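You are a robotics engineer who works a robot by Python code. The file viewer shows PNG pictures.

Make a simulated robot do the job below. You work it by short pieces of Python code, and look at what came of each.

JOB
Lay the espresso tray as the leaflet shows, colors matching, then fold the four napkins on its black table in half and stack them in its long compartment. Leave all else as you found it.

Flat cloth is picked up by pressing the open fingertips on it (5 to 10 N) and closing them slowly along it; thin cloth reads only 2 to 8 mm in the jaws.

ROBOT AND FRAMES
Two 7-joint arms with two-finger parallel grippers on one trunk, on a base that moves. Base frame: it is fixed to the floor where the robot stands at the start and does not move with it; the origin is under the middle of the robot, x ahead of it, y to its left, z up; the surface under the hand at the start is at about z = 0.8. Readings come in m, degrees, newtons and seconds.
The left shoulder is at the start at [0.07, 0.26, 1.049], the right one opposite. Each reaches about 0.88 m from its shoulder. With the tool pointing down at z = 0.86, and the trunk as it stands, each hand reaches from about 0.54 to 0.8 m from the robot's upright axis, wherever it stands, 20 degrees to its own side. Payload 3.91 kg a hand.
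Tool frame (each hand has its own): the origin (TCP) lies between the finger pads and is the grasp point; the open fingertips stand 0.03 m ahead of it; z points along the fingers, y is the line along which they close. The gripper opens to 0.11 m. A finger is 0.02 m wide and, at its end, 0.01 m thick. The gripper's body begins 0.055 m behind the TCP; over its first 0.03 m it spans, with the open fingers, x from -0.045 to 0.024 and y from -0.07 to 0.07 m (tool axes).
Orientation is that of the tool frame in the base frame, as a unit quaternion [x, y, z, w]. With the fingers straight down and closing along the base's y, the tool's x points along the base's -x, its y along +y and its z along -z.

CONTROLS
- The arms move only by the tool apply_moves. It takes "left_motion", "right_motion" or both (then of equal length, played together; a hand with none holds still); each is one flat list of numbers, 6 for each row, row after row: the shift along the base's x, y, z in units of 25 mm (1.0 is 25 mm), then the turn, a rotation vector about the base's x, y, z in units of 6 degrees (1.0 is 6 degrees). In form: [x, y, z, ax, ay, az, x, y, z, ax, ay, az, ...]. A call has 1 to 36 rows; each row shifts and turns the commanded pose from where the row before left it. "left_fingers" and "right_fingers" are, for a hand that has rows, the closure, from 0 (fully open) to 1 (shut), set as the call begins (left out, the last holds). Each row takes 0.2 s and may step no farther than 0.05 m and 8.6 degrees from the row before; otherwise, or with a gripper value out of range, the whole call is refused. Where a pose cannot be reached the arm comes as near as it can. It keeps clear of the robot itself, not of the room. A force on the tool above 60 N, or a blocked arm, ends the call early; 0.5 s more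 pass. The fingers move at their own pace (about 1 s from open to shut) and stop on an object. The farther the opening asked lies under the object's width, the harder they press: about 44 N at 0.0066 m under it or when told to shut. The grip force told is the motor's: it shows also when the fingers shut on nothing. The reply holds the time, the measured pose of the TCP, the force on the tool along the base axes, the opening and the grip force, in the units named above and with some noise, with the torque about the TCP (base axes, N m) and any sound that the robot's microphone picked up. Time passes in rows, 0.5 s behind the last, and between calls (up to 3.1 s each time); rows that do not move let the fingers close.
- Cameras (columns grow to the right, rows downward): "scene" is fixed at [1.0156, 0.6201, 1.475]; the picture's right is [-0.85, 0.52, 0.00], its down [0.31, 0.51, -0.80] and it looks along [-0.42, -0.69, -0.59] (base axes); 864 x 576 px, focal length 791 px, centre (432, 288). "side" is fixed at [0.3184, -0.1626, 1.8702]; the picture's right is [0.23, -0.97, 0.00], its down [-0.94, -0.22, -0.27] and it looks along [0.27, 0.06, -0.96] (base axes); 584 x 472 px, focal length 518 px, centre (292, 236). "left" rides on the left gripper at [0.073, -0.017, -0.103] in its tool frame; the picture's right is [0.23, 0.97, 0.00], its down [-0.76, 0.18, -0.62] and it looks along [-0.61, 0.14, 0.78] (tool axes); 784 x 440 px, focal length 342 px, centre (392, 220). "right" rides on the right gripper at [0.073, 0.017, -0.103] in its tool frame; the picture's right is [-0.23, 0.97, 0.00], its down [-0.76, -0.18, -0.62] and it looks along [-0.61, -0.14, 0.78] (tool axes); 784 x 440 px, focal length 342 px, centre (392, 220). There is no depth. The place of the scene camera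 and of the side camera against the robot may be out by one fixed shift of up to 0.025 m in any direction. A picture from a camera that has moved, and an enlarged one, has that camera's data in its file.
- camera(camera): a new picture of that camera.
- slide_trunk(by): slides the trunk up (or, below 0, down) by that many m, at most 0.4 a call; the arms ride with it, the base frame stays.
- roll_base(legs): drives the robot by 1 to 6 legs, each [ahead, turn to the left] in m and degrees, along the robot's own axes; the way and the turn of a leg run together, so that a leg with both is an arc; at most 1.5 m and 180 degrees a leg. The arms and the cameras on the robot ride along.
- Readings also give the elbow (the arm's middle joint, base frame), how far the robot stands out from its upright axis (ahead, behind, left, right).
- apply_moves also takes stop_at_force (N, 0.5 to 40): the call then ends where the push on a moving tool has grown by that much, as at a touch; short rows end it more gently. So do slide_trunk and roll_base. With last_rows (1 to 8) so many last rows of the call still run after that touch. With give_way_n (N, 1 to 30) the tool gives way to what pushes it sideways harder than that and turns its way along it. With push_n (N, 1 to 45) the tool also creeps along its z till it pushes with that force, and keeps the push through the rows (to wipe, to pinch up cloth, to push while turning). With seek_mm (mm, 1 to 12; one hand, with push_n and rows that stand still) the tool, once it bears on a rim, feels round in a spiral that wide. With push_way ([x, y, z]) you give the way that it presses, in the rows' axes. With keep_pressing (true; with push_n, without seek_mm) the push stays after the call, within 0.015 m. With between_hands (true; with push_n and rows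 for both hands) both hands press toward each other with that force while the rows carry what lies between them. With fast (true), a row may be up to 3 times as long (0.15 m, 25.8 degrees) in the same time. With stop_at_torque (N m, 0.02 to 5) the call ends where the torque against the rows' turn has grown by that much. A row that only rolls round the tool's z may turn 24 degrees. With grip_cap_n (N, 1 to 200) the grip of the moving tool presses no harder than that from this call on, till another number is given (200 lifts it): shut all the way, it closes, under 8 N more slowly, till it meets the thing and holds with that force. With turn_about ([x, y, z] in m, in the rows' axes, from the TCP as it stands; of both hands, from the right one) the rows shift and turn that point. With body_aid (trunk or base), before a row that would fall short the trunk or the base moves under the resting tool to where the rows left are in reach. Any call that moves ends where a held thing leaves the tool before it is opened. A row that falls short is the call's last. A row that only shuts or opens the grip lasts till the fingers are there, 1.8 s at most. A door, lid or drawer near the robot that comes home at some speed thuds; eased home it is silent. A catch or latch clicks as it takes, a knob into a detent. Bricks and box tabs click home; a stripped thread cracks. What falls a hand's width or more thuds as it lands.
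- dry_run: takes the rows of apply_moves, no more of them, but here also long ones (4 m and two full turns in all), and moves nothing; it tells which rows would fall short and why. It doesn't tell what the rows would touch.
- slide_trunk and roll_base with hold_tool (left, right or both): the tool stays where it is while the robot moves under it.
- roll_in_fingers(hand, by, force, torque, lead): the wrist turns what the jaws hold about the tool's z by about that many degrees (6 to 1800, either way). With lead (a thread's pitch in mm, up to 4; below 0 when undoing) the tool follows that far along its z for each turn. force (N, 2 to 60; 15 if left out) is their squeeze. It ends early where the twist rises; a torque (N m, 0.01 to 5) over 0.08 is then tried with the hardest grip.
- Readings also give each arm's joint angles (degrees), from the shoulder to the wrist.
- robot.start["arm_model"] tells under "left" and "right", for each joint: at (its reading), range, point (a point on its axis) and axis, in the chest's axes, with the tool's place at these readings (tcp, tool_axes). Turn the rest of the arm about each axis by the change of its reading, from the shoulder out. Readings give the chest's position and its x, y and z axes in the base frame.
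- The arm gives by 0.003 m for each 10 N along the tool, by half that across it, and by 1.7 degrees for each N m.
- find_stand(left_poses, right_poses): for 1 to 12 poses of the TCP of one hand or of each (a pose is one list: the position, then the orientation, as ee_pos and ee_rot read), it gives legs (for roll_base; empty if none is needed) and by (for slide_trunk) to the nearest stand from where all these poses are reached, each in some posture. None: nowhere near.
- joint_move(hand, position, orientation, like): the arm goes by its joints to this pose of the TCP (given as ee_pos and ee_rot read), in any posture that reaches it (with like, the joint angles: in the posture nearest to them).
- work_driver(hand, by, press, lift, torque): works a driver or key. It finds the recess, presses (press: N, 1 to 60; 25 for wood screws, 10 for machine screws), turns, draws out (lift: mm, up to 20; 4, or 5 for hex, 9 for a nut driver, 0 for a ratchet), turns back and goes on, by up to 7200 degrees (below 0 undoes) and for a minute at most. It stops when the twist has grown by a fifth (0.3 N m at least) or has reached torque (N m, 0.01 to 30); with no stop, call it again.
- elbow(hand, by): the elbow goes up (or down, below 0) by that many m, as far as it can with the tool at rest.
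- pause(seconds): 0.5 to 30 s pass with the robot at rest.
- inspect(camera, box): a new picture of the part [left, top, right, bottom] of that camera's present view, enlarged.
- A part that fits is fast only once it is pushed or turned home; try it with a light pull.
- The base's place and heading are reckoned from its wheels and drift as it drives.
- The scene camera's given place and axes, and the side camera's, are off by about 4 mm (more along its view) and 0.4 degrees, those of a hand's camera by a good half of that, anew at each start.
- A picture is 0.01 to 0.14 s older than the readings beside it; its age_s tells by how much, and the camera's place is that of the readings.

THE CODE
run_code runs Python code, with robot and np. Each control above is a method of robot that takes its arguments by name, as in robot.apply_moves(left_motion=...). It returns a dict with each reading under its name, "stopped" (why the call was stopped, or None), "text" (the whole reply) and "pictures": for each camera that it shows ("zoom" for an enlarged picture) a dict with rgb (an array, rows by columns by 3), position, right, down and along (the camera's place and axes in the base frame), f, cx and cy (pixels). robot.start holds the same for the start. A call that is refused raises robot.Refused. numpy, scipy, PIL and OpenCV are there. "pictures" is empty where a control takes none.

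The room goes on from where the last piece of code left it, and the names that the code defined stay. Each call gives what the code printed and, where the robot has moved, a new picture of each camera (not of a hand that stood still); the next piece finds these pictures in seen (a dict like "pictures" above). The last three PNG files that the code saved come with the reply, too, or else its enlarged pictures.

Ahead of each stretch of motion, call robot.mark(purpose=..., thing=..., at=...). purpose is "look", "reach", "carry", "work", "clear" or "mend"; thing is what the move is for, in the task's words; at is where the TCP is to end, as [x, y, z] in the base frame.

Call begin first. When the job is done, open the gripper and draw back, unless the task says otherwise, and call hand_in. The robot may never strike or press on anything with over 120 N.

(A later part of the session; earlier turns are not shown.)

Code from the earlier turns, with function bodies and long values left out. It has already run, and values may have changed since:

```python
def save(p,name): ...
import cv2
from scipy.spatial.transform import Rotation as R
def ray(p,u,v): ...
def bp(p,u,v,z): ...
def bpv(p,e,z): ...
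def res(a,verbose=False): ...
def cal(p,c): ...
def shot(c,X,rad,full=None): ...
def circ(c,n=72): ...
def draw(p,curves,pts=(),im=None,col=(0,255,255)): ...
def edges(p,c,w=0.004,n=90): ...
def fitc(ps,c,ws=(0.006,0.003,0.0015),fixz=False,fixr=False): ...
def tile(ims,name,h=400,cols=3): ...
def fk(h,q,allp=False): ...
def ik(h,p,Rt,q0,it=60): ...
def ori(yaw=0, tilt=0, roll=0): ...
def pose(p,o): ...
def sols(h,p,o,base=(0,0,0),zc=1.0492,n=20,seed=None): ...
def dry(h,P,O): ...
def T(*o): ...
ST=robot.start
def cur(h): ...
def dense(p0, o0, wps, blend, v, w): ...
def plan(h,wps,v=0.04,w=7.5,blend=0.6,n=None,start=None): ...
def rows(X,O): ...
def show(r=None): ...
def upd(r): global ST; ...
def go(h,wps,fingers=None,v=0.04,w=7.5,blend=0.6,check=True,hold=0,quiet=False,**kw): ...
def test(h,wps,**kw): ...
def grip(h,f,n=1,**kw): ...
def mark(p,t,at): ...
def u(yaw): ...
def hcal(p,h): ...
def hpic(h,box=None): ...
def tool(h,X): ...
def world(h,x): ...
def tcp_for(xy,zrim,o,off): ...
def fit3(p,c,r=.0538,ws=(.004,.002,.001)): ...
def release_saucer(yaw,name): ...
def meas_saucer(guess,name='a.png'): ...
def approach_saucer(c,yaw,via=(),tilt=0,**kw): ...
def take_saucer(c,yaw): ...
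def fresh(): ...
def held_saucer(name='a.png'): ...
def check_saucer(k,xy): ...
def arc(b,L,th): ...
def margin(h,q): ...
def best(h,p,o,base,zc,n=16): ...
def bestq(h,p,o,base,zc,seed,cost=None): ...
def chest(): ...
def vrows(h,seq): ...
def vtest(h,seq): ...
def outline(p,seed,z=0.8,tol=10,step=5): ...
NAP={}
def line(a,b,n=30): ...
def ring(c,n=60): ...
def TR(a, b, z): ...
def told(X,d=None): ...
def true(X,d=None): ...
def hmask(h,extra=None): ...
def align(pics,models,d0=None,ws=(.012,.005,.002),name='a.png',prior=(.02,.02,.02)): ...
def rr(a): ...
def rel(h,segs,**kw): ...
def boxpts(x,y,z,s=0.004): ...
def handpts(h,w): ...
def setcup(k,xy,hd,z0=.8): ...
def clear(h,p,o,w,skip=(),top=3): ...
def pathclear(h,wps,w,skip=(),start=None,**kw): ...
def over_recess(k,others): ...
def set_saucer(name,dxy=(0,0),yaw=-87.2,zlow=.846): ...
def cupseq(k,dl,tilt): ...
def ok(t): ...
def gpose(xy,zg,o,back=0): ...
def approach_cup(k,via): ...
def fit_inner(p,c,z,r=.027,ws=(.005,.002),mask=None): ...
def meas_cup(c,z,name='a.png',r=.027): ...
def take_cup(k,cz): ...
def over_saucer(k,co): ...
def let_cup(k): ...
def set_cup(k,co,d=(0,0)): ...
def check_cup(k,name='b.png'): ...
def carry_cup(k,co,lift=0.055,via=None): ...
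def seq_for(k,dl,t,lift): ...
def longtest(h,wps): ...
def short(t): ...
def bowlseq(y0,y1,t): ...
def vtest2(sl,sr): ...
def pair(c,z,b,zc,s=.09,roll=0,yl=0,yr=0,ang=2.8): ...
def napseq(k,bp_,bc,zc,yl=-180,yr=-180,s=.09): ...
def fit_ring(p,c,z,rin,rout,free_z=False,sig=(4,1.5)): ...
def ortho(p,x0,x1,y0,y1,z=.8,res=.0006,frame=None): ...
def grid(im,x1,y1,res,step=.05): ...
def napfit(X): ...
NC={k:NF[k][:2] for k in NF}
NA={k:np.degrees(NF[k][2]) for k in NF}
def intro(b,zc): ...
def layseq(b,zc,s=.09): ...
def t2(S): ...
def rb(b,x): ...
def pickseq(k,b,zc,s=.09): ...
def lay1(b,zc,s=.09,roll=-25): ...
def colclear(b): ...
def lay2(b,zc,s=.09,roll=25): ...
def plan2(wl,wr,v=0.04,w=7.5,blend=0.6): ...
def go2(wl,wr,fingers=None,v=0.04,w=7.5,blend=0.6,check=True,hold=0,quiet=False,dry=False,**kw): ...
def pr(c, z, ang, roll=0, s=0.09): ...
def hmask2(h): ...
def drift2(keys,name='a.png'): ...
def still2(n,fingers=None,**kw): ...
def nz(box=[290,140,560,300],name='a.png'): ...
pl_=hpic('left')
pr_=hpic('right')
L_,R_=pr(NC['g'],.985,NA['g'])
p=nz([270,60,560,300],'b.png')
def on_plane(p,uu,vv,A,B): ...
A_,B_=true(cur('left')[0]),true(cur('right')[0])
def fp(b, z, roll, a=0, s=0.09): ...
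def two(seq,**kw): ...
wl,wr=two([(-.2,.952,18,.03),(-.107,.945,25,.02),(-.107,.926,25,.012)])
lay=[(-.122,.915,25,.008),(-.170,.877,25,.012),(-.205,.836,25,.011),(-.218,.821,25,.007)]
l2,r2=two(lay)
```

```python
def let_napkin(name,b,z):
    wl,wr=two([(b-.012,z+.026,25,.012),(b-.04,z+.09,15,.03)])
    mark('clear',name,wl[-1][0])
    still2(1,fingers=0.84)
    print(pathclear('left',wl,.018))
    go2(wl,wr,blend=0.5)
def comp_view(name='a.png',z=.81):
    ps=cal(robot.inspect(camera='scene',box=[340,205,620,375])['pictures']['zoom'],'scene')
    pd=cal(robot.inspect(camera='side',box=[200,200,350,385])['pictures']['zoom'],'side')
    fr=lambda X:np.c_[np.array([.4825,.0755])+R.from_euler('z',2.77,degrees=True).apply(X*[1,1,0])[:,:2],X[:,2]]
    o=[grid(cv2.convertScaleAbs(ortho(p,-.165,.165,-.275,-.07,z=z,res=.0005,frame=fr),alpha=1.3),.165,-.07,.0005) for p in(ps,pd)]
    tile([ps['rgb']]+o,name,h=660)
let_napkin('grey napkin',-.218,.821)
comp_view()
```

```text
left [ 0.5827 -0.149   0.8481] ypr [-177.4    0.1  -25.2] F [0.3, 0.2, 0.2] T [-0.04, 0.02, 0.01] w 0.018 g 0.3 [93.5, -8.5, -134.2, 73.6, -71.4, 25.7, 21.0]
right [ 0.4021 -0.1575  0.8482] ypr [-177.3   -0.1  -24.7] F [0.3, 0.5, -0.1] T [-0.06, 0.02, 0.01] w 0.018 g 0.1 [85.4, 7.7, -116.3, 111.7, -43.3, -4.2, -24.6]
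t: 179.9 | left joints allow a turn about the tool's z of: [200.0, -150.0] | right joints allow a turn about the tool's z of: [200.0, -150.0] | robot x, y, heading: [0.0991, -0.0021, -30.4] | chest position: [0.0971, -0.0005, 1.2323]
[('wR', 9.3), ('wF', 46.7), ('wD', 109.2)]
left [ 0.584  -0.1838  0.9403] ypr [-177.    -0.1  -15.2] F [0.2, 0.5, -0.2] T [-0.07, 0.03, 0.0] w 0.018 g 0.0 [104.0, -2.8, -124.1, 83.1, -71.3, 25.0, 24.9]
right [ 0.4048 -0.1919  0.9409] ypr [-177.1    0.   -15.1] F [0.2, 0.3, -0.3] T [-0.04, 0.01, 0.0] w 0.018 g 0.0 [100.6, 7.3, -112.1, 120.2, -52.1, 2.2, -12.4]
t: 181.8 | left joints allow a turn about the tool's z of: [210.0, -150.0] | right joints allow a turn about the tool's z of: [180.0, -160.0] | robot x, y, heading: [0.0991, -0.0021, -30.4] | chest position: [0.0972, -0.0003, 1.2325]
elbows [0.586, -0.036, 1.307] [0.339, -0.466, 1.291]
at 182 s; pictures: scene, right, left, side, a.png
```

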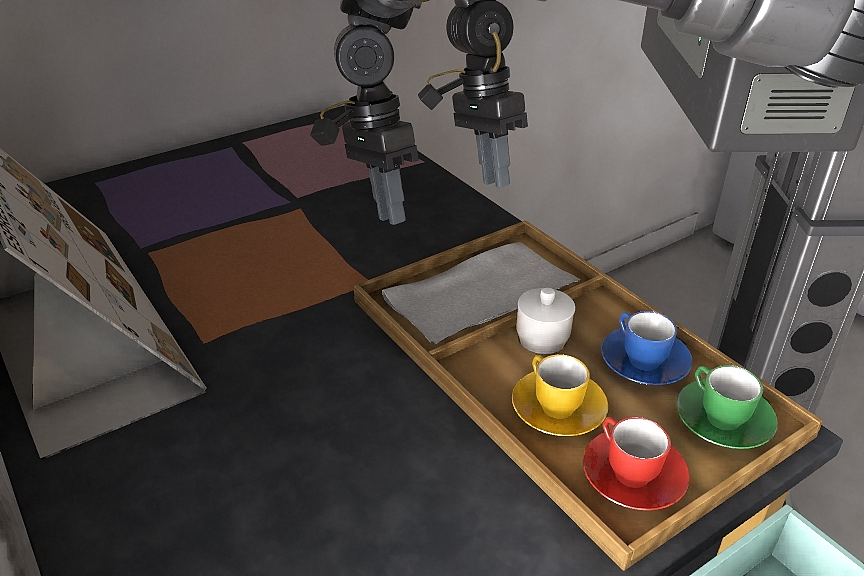

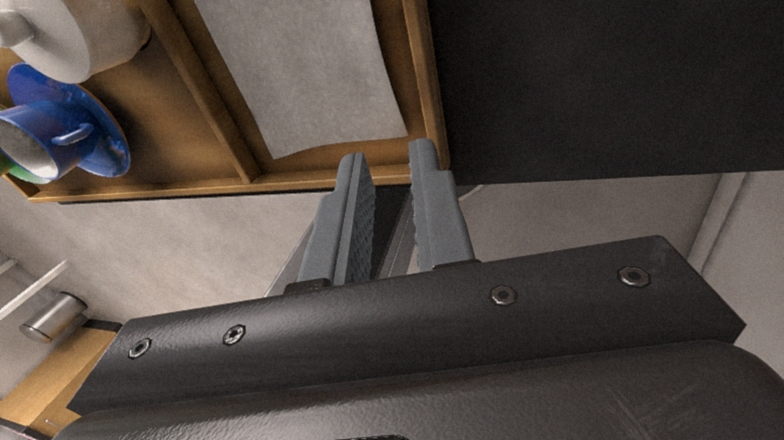

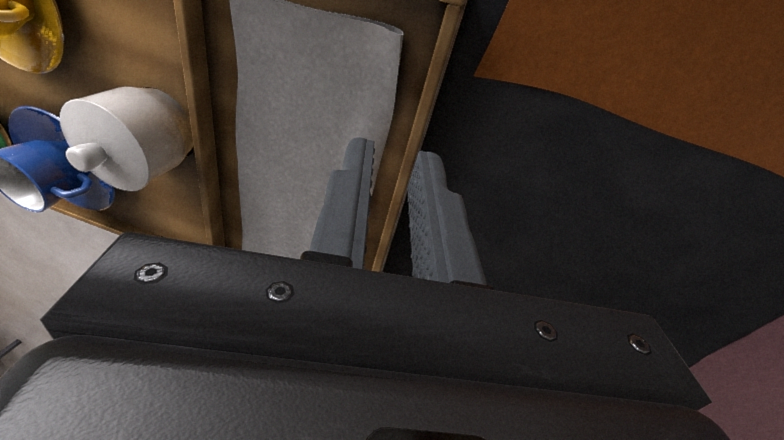

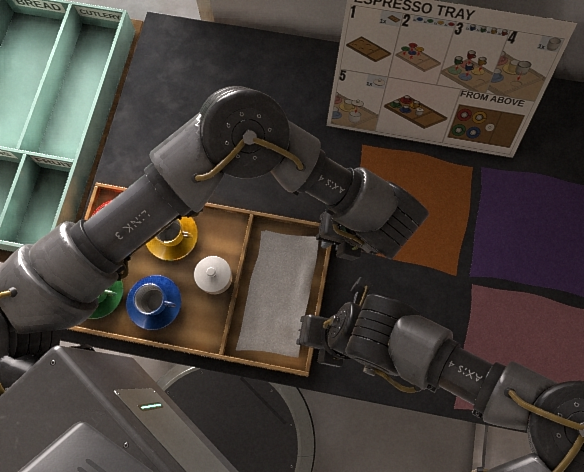

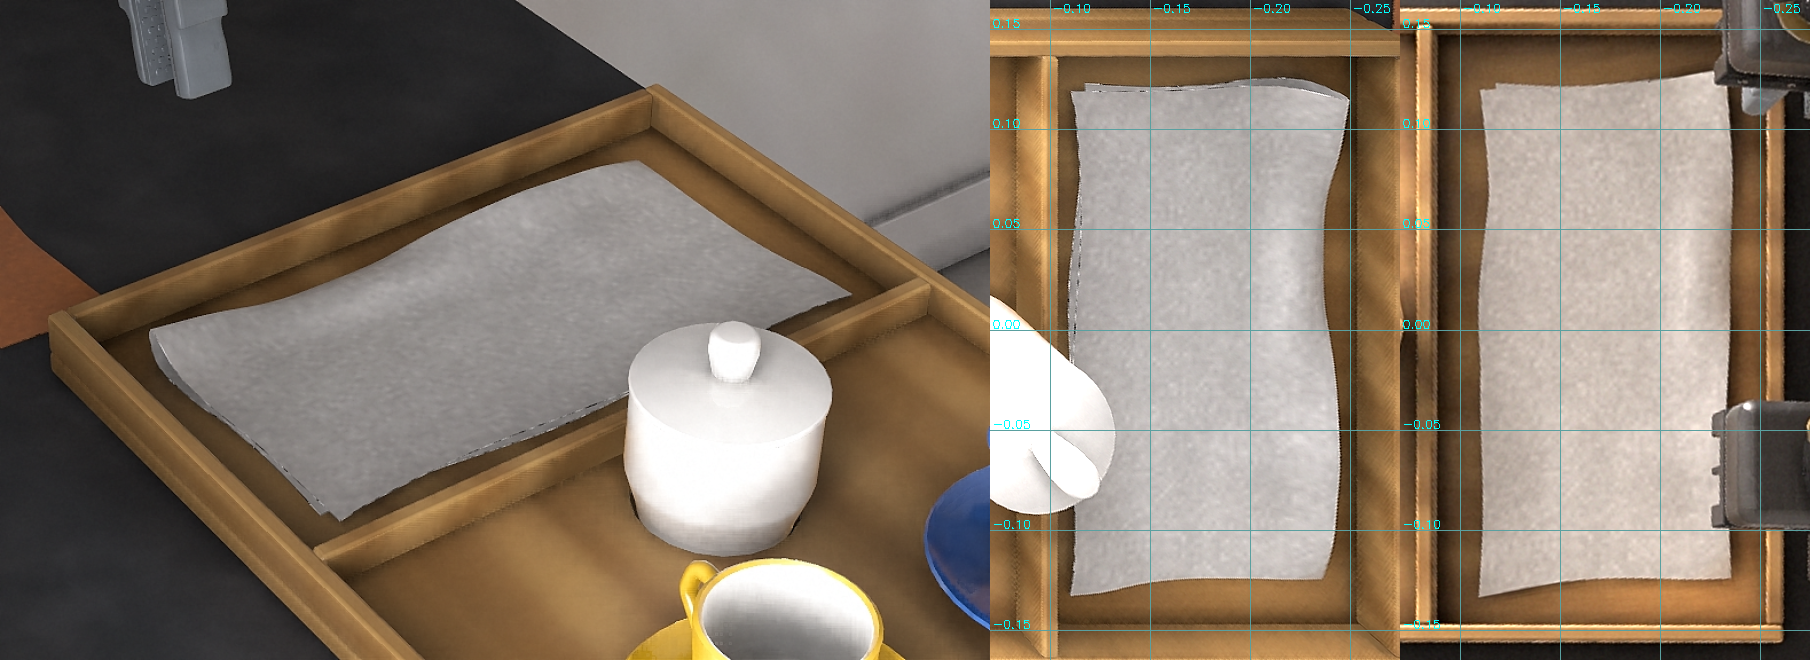

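```python
bC=(0.0991,-0.0021,-30.4);zc=ST['chest position'][2]
b=arc(bC,.16,0);print(np.round(b,3),colclear(b),t2(pickseq('o',b,zc)))
mark('reach','orange napkin',pr(NC['o'],.83,NA['o'])[0][0])
r=upd(robot.roll_base(legs=[[0.16,0.0]]));show()
L_,R_=pr(NC['o'],.885,NA['o'])
print(pathclear('left',[L_],.045))
go2([L_],[R_],fingers=0.59,v=.035)
DR=drift2('opv')
```

```text
[  0.237  -0.083 -30.4  ] (np.float64(0.078), np.float64(0.097)) ok
left [ 0.7186 -0.2626  0.9421] ypr [-177.1    0.   -15.1] F [-0.1, 0.1, 0.2] T [-0.01, -0.01, 0.0] w 0.018 g 0.2 [104.0, -2.8, -124.1, 83.0, -71.3, 25.0, 24.8]
right [ 0.5389 -0.2707  0.9416] ypr [-177.1    0.3  -15.1] F [0.1, 0.4, -0.1] T [-0.04, 0.03, -0.01] w 0.018 g 0.0 [100.6, 7.3, -112.1, 120.2, -52.1, 2.2, -12.5]
t: 183.3 | robot x, y, heading: [0.2315, -0.0795, -30.6] | chest position: [0.2308, -0.0785, 1.2326]
[('leaflet', 35.3), ('wF', 122.1), ('wR', 122.1)]
left [ 0.8307 -0.327   0.884 ] ypr [179.4  -0.   -0.3] F [0.1, 0.5, 0.3] T [-0.07, 0.01, 0.0] w 0.045 g 0.1 [94.0, -4.0, -129.5, 52.4, -59.3, 26.4, 1.9]
right [ 0.6508 -0.3252  0.884 ] ypr [179.9  -0.   -0.1] F [0.0, 0.2, 0.2] T [-0.04, 0.0, -0.02] w 0.045 g 0.1 [98.0, -4.7, -120.9, 90.2, -58.4, 7.9, -25.4]
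t: 185.0 | left joints allow a turn about the tool's z of: [190.0, -190.0] | right joints allow a turn about the tool's z of: [200.0, -160.0] | robot x, y, heading: [0.2316, -0.0796, -30.6] | chest position: [0.2334, -0.08, 1.2303]
elbows [0.725, -0.125, 1.237] [0.514, -0.479, 1.267]
drift mm,mm,deg [-2.7  2.9] 0.17 n 118 med 0.27
drift mm,mm,deg [-4.4  3.4] 0.51 n 83 med 0.45
drift mm,mm,deg [-2.4  3. ] 0.17 n 188 med 0.38
at 185 s; pictures: scene, right, left, side, a.png
```

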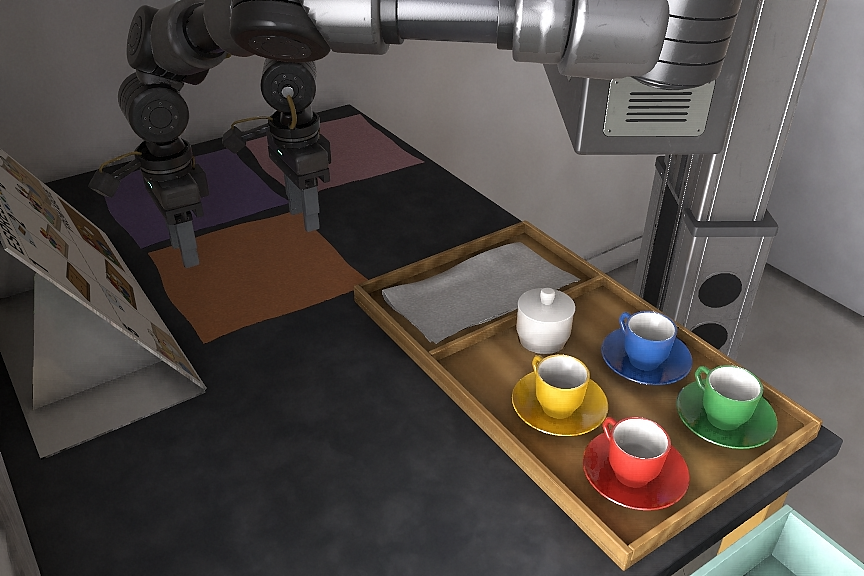

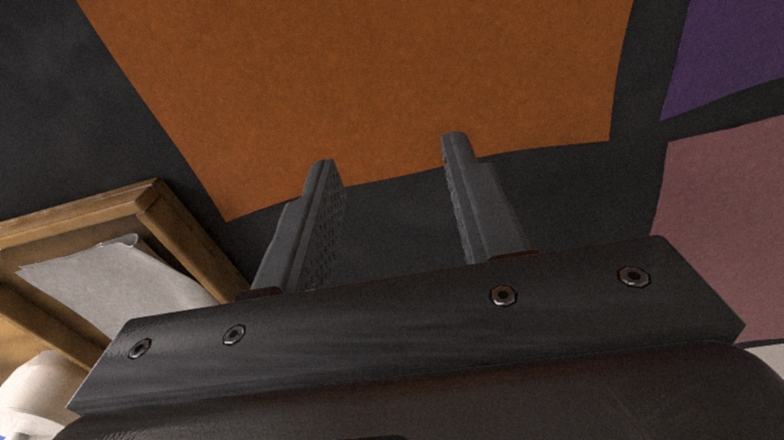

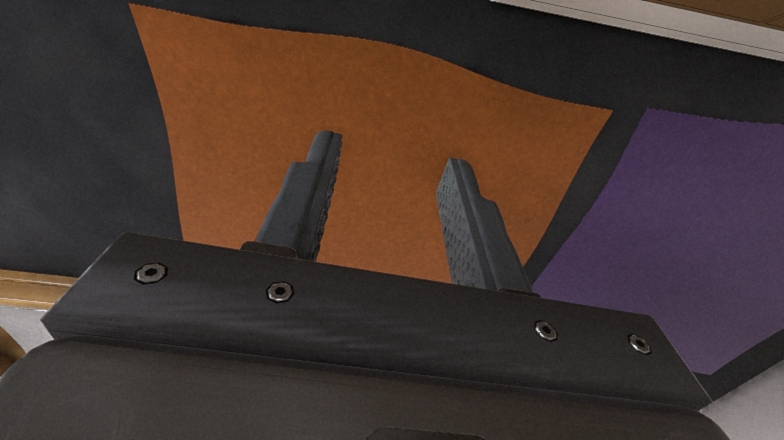

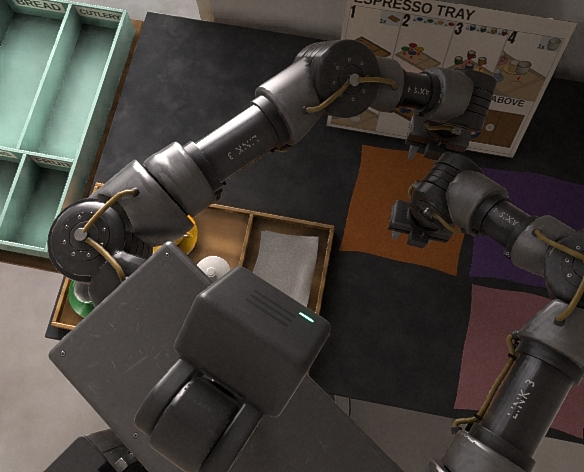

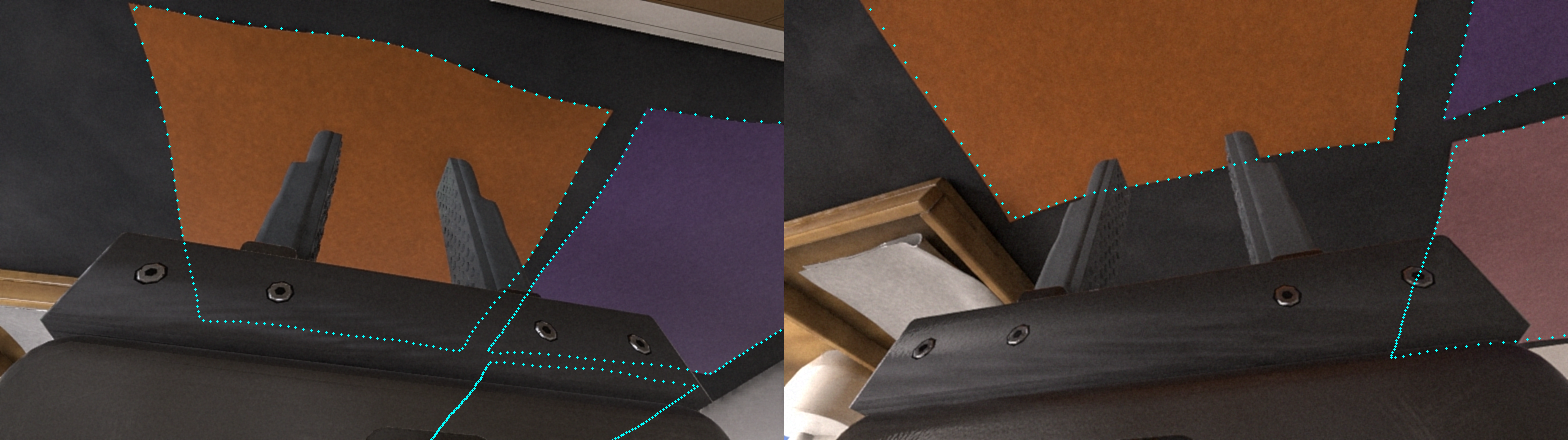

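```python
SS=.093
def pinch(k,name):
    c=NC[k]+[.002,.001]
    L_,R_=pr(c,.836,NA[k],s=SS)
    print(pathclear('left',[L_],.045))
    go2([(*L_,0.02)],[(*R_,0.02)],blend=0.5,quiet=True)
    mark('work',name,L_[0]-[0,0,.005])
    r=still2(6,push_n=7)
    assert all(3<r[h+'_contact_force'][2]<14 for h in('left','right'))
    r=still2(7,fingers=1.0,push_n=7,grip_cap_n=22)
    return c
def zoom_at(X,rad,name='a.png'):
    p=shot('scene',X,rad);save(p,name);return p
c_=pinch('o','orange napkin')
zoom_at([*NC['o'],.82],.17)
```

```text
[('leaflet', 9.1), ('wF', 173.6), ('wR', 173.6)]
left [ 0.8331 -0.322   0.8309] ypr [179.9   0.    0. ] F [0.4, 0.1, 6.8] T [0.05, -0.03, 0.01] w 0.045 g 0.0 [86.1, -4.9, -127.8, 44.0, -59.3, 23.0, -3.1]
right [ 0.6469 -0.3217  0.831 ] ypr [179.4   0.1  -0. ] F [0.2, -0.7, 8.3] T [-0.02, 0.03, 0.0] w 0.045 g 0.1 [92.0, -6.5, -125.1, 86.0, -54.8, 4.3, -26.4]
t: 187.7 | left joints allow a turn about the tool's z of: [180.0, -210.0] | right joints allow a turn about the tool's z of: [210.0, -150.0] | robot x, y, heading: [0.2317, -0.0796, -30.6] | chest position: [0.2324, -0.0797, 1.233]
left [ 0.8329 -0.3214  0.8309] ypr [-179.8    0.1    0. ] F [-1.2, 1.4, 7.7] T [0.03, 0.05, -0.01] w 0.002 g 22.3 [86.1, -4.8, -127.6, 44.2, -59.4, 22.7, -2.8]
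right [ 0.6466 -0.3216  0.831 ] ypr [179.3   0.3   0.1] F [1.0, -1.2, 5.9] T [0.0, -0.01, 0.01] w 0.002 g 22.3 [92.0, -6.5, -125.0, 86.1, -54.9, 4.0, -26.3]
t: 191.3 | left joints allow a turn about the tool's z of: [180.0, -210.0] | right joints allow a turn about the tool's z of: [210.0, -150.0] | robot x, y, heading: [0.2317, -0.0796, -30.6] | chest position: [0.2322, -0.0795, 1.2329]
at 191 s; pictures: scene, right, left, side, a.png
```

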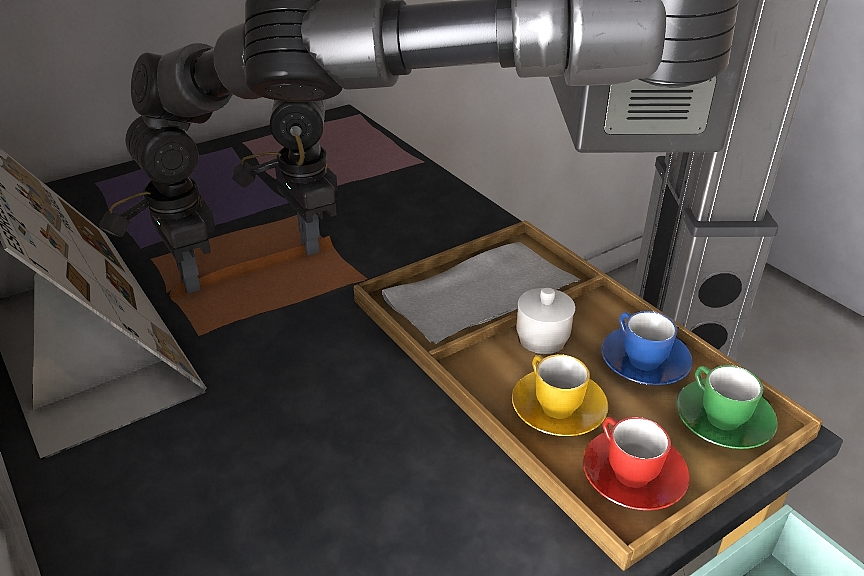

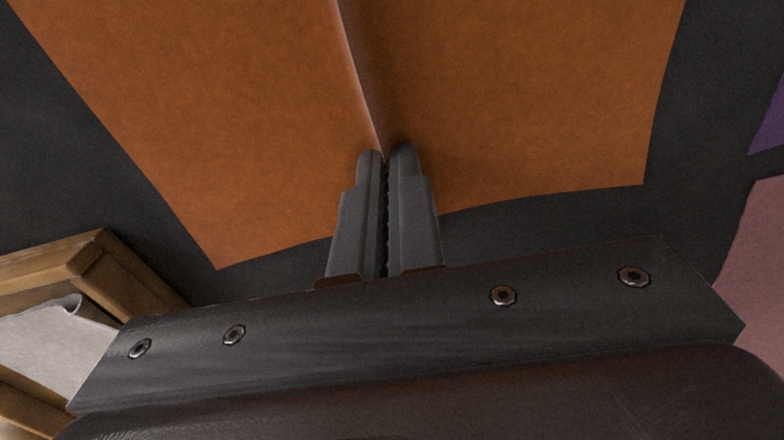

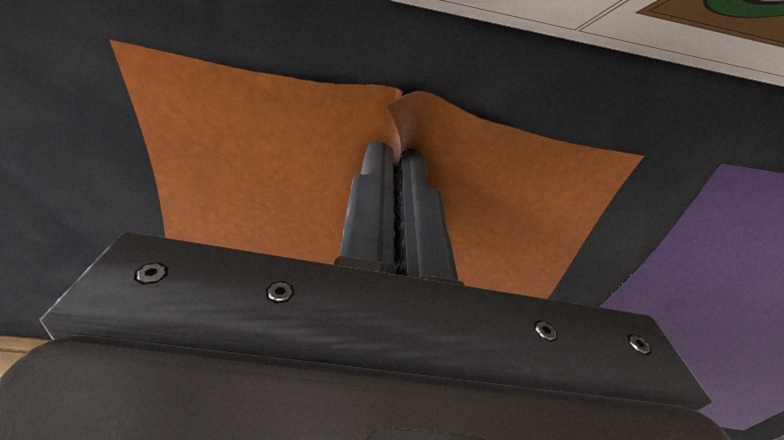

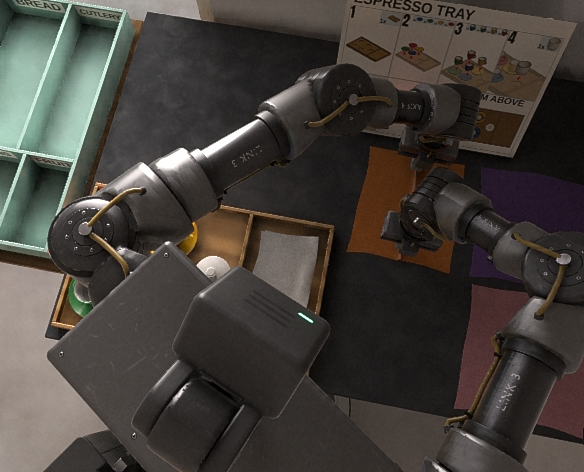

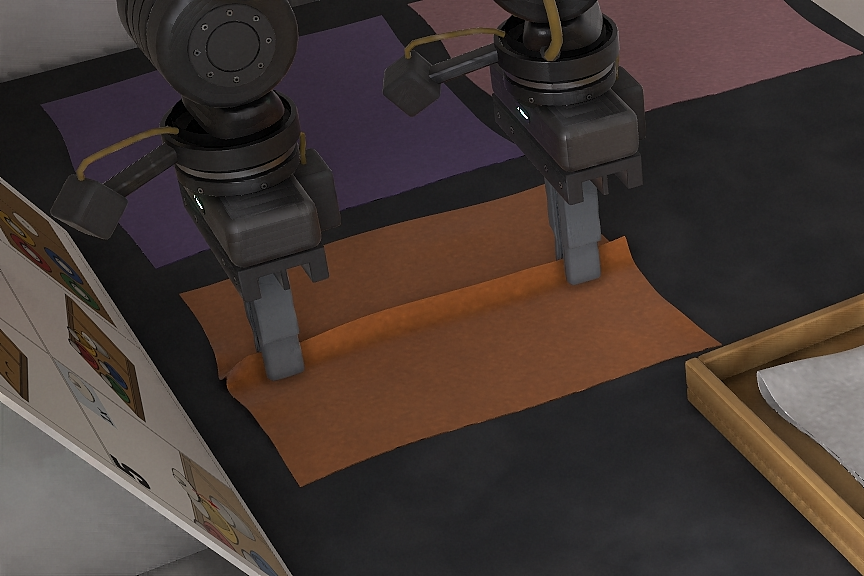

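```python
L_,R_=pr(c_+[-.03,0],.985,NA['o'],s=SS)
L0,R0=pr(c_,.93,NA['o'],s=SS)
go2([(*L0,0.018),(*L_,0.022)],[(*R0,0.018),(*R_,0.022)])
zoom_at([.71,-.326,.9],.17,'b.png')
mark('carry','orange napkin',fp(-.218,.826,25,s=SS)[0][0])
r=upd(robot.roll_base(legs=[[-0.16,0.0]]));show()
pl_=hpic('left');pr_=hpic('right')
COMP=[line(TR(.147,-.25,.826),TR(.147,-.1,.826),15),line(TR(.155,-.25,.826),TR(.155,.25,.826),40),line(TR(-.155,-.25,.826),TR(-.155,.2,.826),30),line(TR(-.15,-.26,.826),TR(.15,-.26,.826),30)]
d=align([(pl_,hmask2('left')),(pr_,hmask2('right'))],[NAP['p'],NAP['v']],prior=(.02,.02,.005))
```

```text
left [ 0.8039 -0.3231  0.9812] ypr [179.7   0.    0.1] F [-0.3, 0.4, -0.2] T [-0.05, -0.03, 0.0] w 0.002 g 22.5 [102.4, 1.4, -116.1, 65.4, -71.2, 21.8, 4.8]
right [ 0.6182 -0.3221  0.9816] ypr [179.9  -0.3  -0.3] F [0.3, -0.2, -0.4] T [0.02, 0.0, -0.01] w 0.002 g 22.4 [109.1, 0.0, -113.9, 103.9, -62.3, 13.4, -17.1]
t: 193.8 | left joints allow a turn about the tool's z of: [200.0, -170.0] | right joints allow a turn about the tool's z of: [190.0, -160.0] | robot x, y, heading: [0.2317, -0.0796, -30.6] | chest position: [0.2344, -0.0804, 1.2332]
elbows [0.738, -0.096, 1.301] [0.489, -0.498, 1.345]
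left [ 0.666  -0.2409  0.982 ] ypr [179.8   0.1   0.1] F [-0.1, 0.1, 0.0] T [-0.01, 0.04, 0.0] w 0.002 g 22.2 [102.3, 1.4, -116.1, 65.4, -71.2, 21.8, 4.8]
right [ 0.4798 -0.2406  0.982 ] ypr [-180.    -0.3   -0.2] F [-0.1, 0.0, -0.1] T [0.0, -0.06, -0.01] w 0.002 g 22.6 [109.0, 0.1, -113.9, 104.1, -62.3, 13.3, -17.1]
t: 196.4 | robot x, y, heading: [0.096, 0.001, -30.4] | chest position: [0.0957, 0.001, 1.2333]
drift mm,mm,deg [0.9 2.7] 0.01 n 130 med 0.31
at 197 s; pictures: scene, right, left, side, b.png, a.png
```

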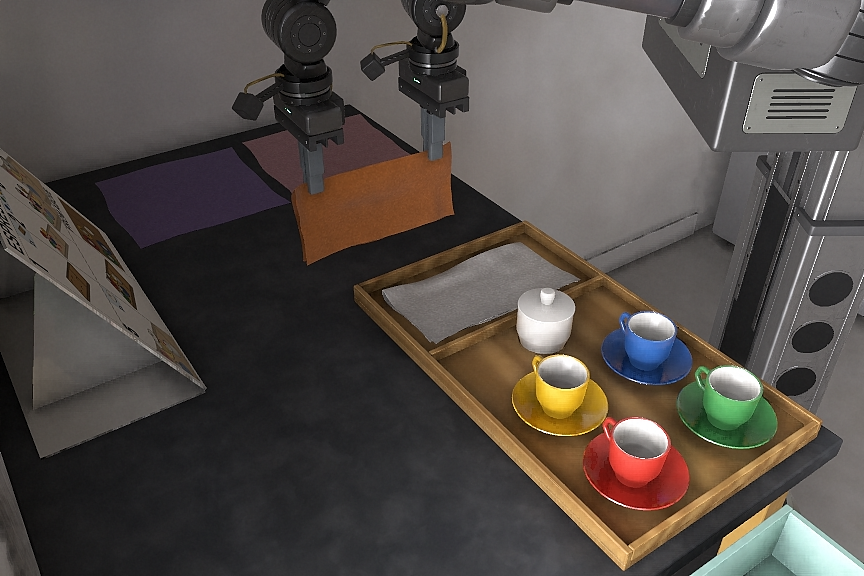

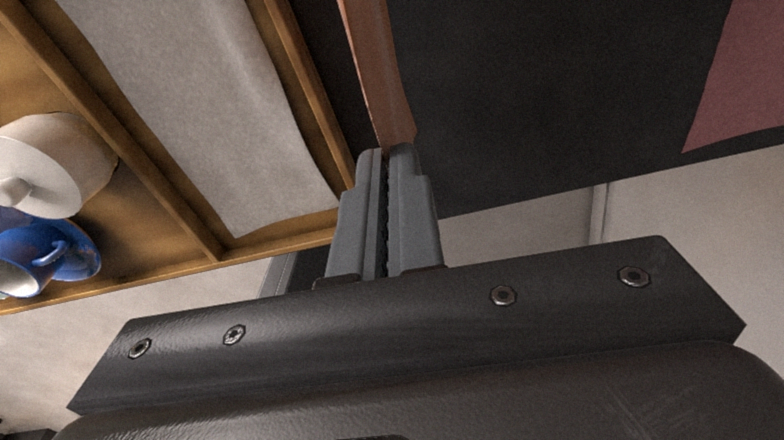

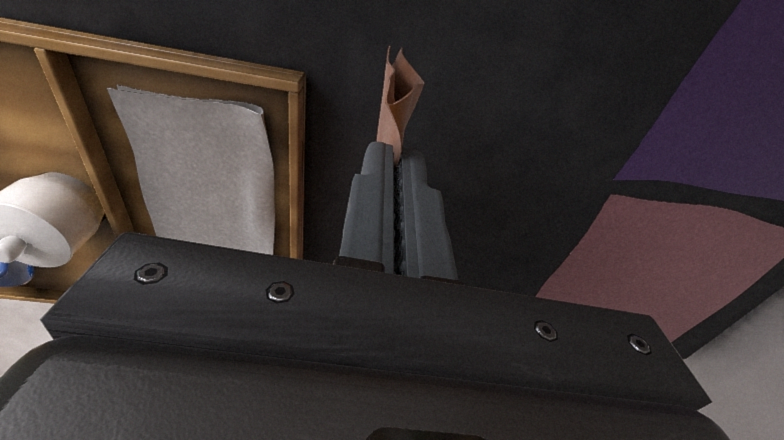

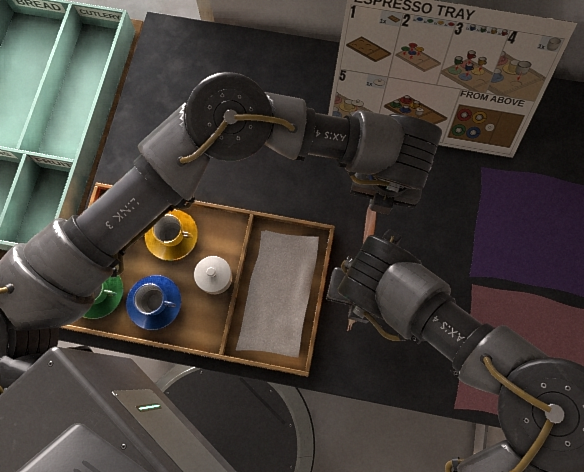

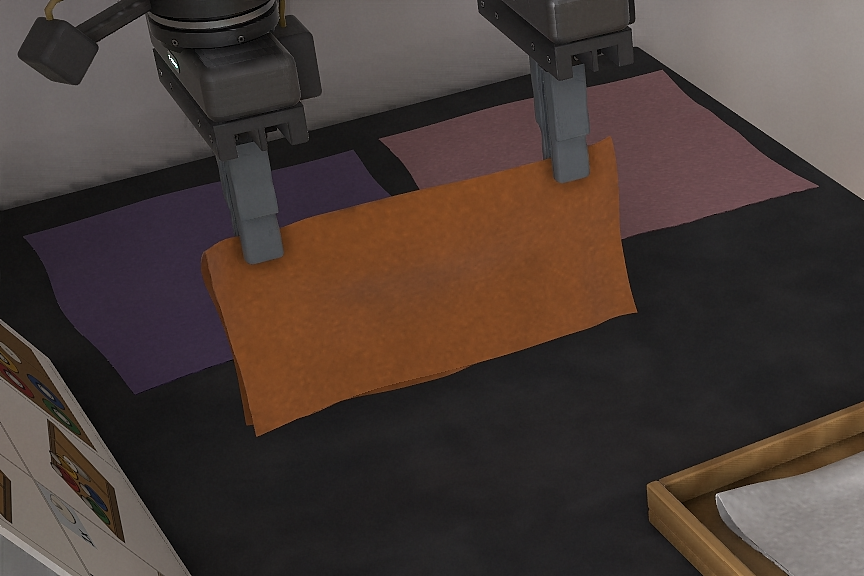

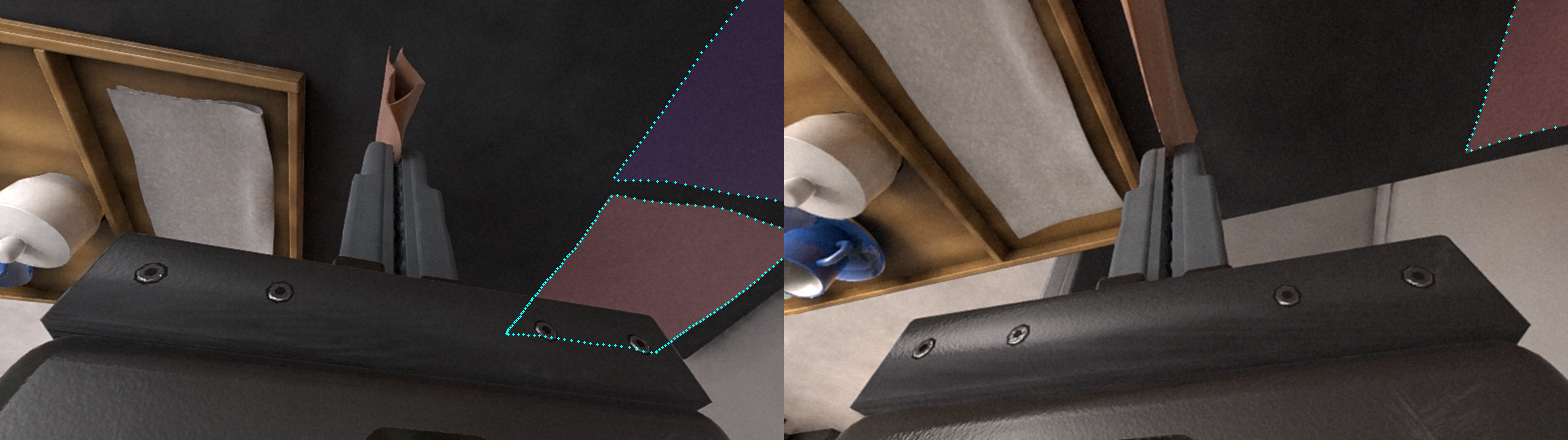

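```python
DR=np.array([.0003,.0022,0])
def to_hang(n):
    h=.003*n
    wl,wr=two([(-.2,.953,18,.03),(-.114,.948,25,.02),(-.114,.927+h,25,.012)],s=SS,a=.002)
    go2(wl,wr,v=.03,blend=0.8,quiet=True)
def lay_down(n,zf):
    h=.003*n
    l2,r2=two([(-.128,.916+h,25,.008),(-.172,.878+h,25,.012),(-.205,.838+h,25,.011),(-.2175,zf,25,.007)],s=SS,a=.002)
    go2(l2,r2,blend=0.6)
to_hang(1)
nz([330,90,640,370],'b.png')
```

```text
at 201 s; pictures: scene, right, left, side, b.png
```

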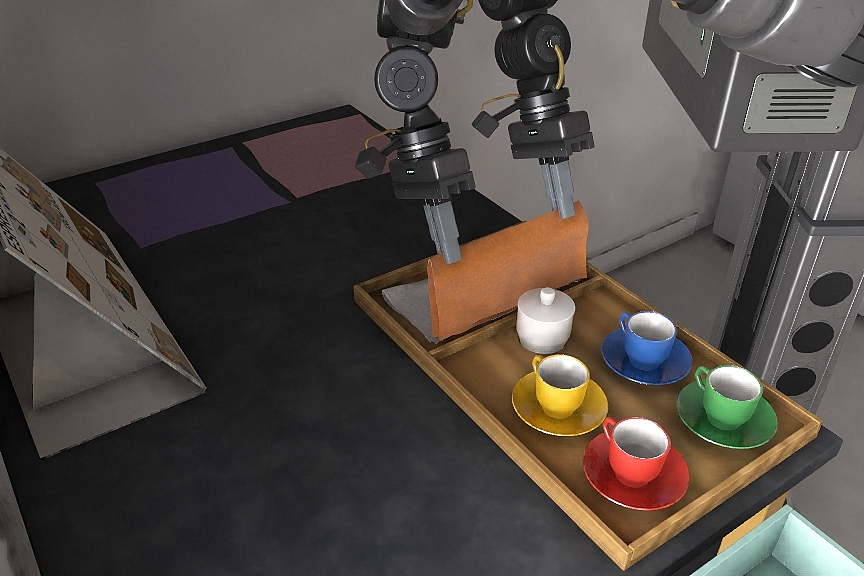

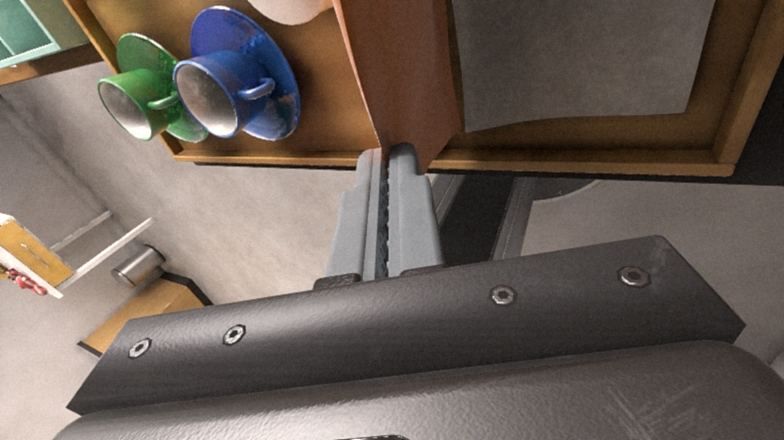

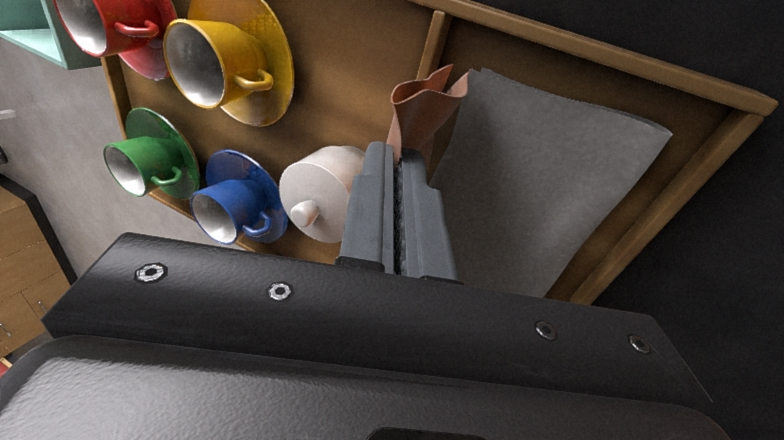

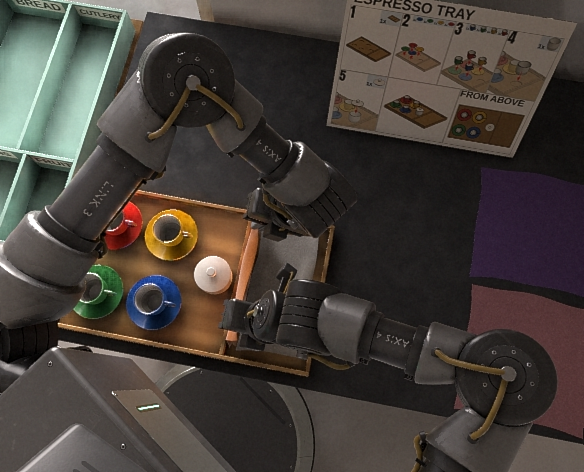

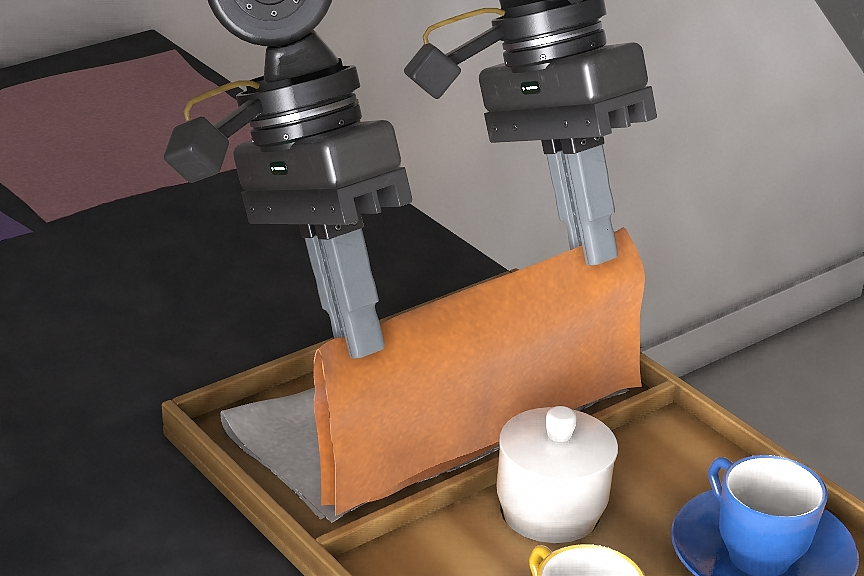

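```python
lay_down(1,.826)
nz([330,130,640,370])
```

```text
left [ 0.5881 -0.1482  0.853 ] ypr [-177.1    0.2  -25. ] F [-0.3, 0.6, 0.0] T [-0.09, -0.04, -0.01] w 0.002 g 22.6 [95.0, -9.1, -136.7, 74.1, -68.8, 27.7, 21.9]
right [ 0.4026 -0.1565  0.8532] ypr [-177.5   -0.4  -25. ] F [0.0, 0.2, 0.0] T [-0.05, -0.01, -0.01] w 0.002 g 22.5 [85.6, 8.0, -115.7, 111.9, -43.8, -3.6, -24.2]
t: 204.5 | left joints allow a turn about the tool's z of: [200.0, -150.0] | right joints allow a turn about the tool's z of: [200.0, -150.0] | robot x, y, heading: [0.096, 0.001, -30.4] | chest position: [0.0971, 0.0002, 1.2331]
elbows [0.568, -0.067, 1.243] [0.339, -0.471, 1.191]
at 205 s; pictures: scene, right, left, side, a.png
```

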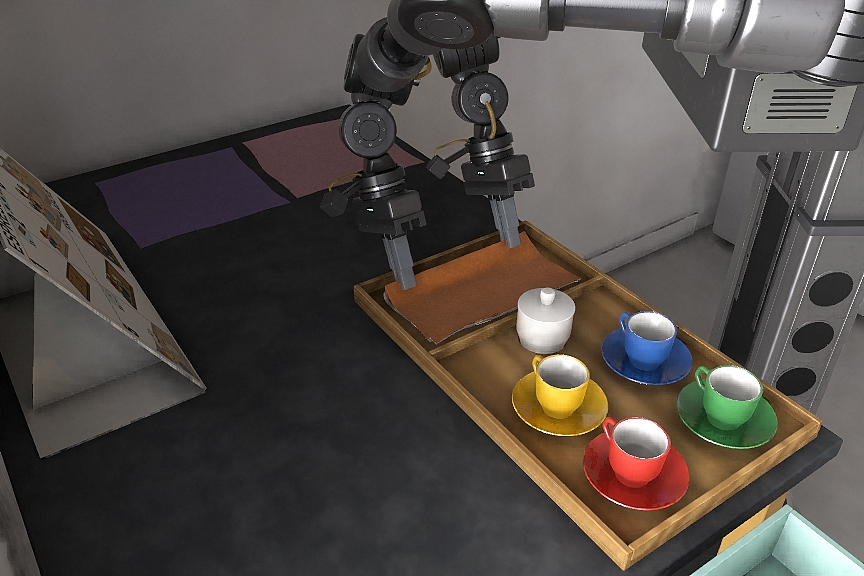

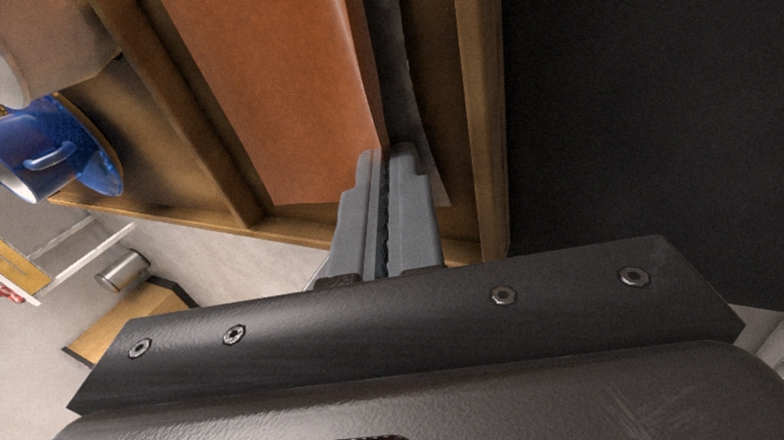

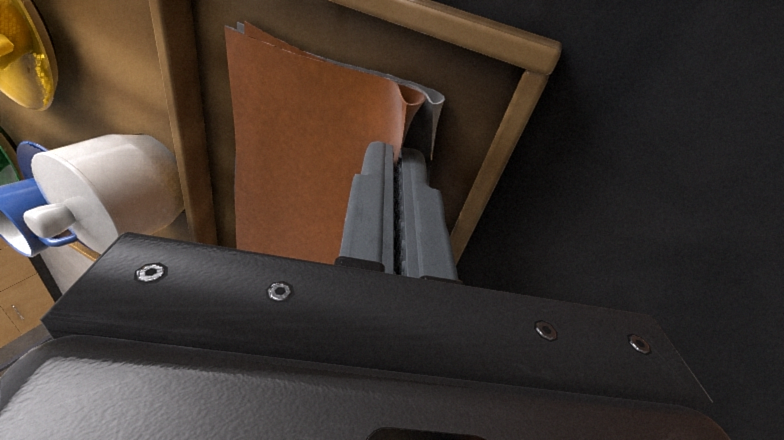

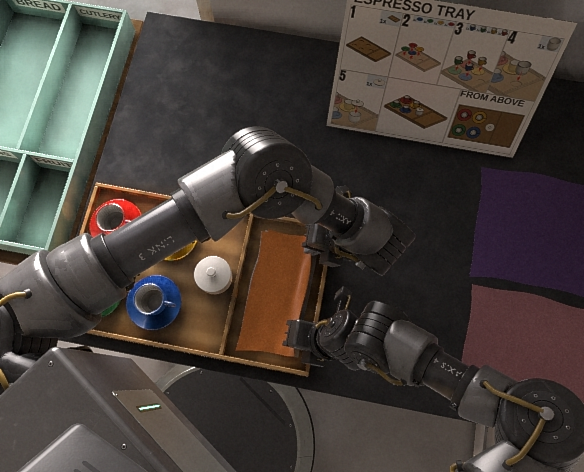

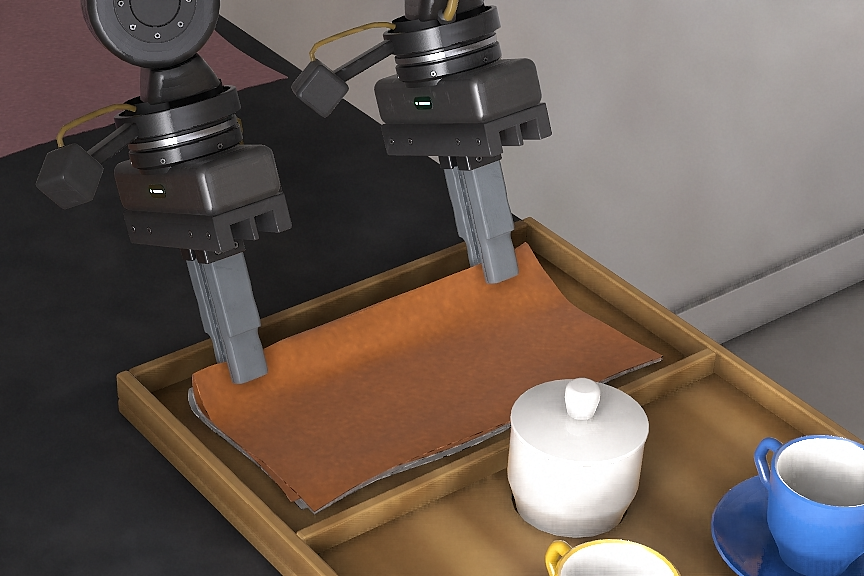

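```python
def let_napkin(name,b,z):
    wl,wr=two([(b-.012,z+.026,25,.012),(b-.04,z+.09,15,.03)],s=SS,a=.002)
    mark('clear',name,wl[-1][0])
    still2(1,fingers=0.84)
    print(pathclear('left',wl,.018))
    go2(wl,wr,blend=0.5)
let_napkin('orange napkin',-.2175,.826)
comp_view()
```

```text
left [ 0.5881 -0.1482  0.8529] ypr [-177.1    0.2  -25. ] F [-0.2, 0.5, -0.1] T [-0.07, -0.02, -0.01] w 0.018 g 0.2 [95.0, -9.1, -136.8, 74.0, -68.7, 27.7, 21.9]
right [ 0.4027 -0.1566  0.8531] ypr [-177.2   -0.4  -25. ] F [0.0, 0.6, 0.1] T [-0.08, -0.02, 0.0] w 0.018 g 0.1 [85.6, 7.9, -115.7, 111.8, -43.8, -3.4, -24.4]
t: 205.3 | left joints allow a turn about the tool's z of: [200.0, -150.0] | right joints allow a turn about the tool's z of: [200.0, -150.0] | robot x, y, heading: [0.096, 0.001, -30.4] | chest position: [0.097, 0.0002, 1.2331]
[('wR', 11.6), ('wF', 42.5), ('wD', 109.1)]
left [ 0.591  -0.1827  0.9451] ypr [-177.3   -0.3  -15.1] F [-0.3, 0.4, -0.6] T [-0.03, -0.05, -0.01] w 0.018 g 0.1 [105.7, -3.3, -126.9, 82.8, -68.5, 27.2, 24.5]
right [ 0.4041 -0.1922  0.945 ] ypr [-177.4    0.2  -15.2] F [0.4, 0.1, -0.4] T [-0.01, 0.04, 0.0] w 0.018 g 0.0 [100.7, 7.9, -111.4, 120.7, -52.6, 2.3, -12.1]
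t: 207.2 | left joints allow a turn about the tool's z of: [210.0, -150.0] | right joints allow a turn about the tool's z of: [180.0, -160.0] | robot x, y, heading: [0.096, 0.001, -30.4] | chest position: [0.0971, 0.0002, 1.233]
elbows [0.582, -0.035, 1.317] [0.338, -0.468, 1.292]
at 207 s; pictures: scene, right, left, side, a.png
```

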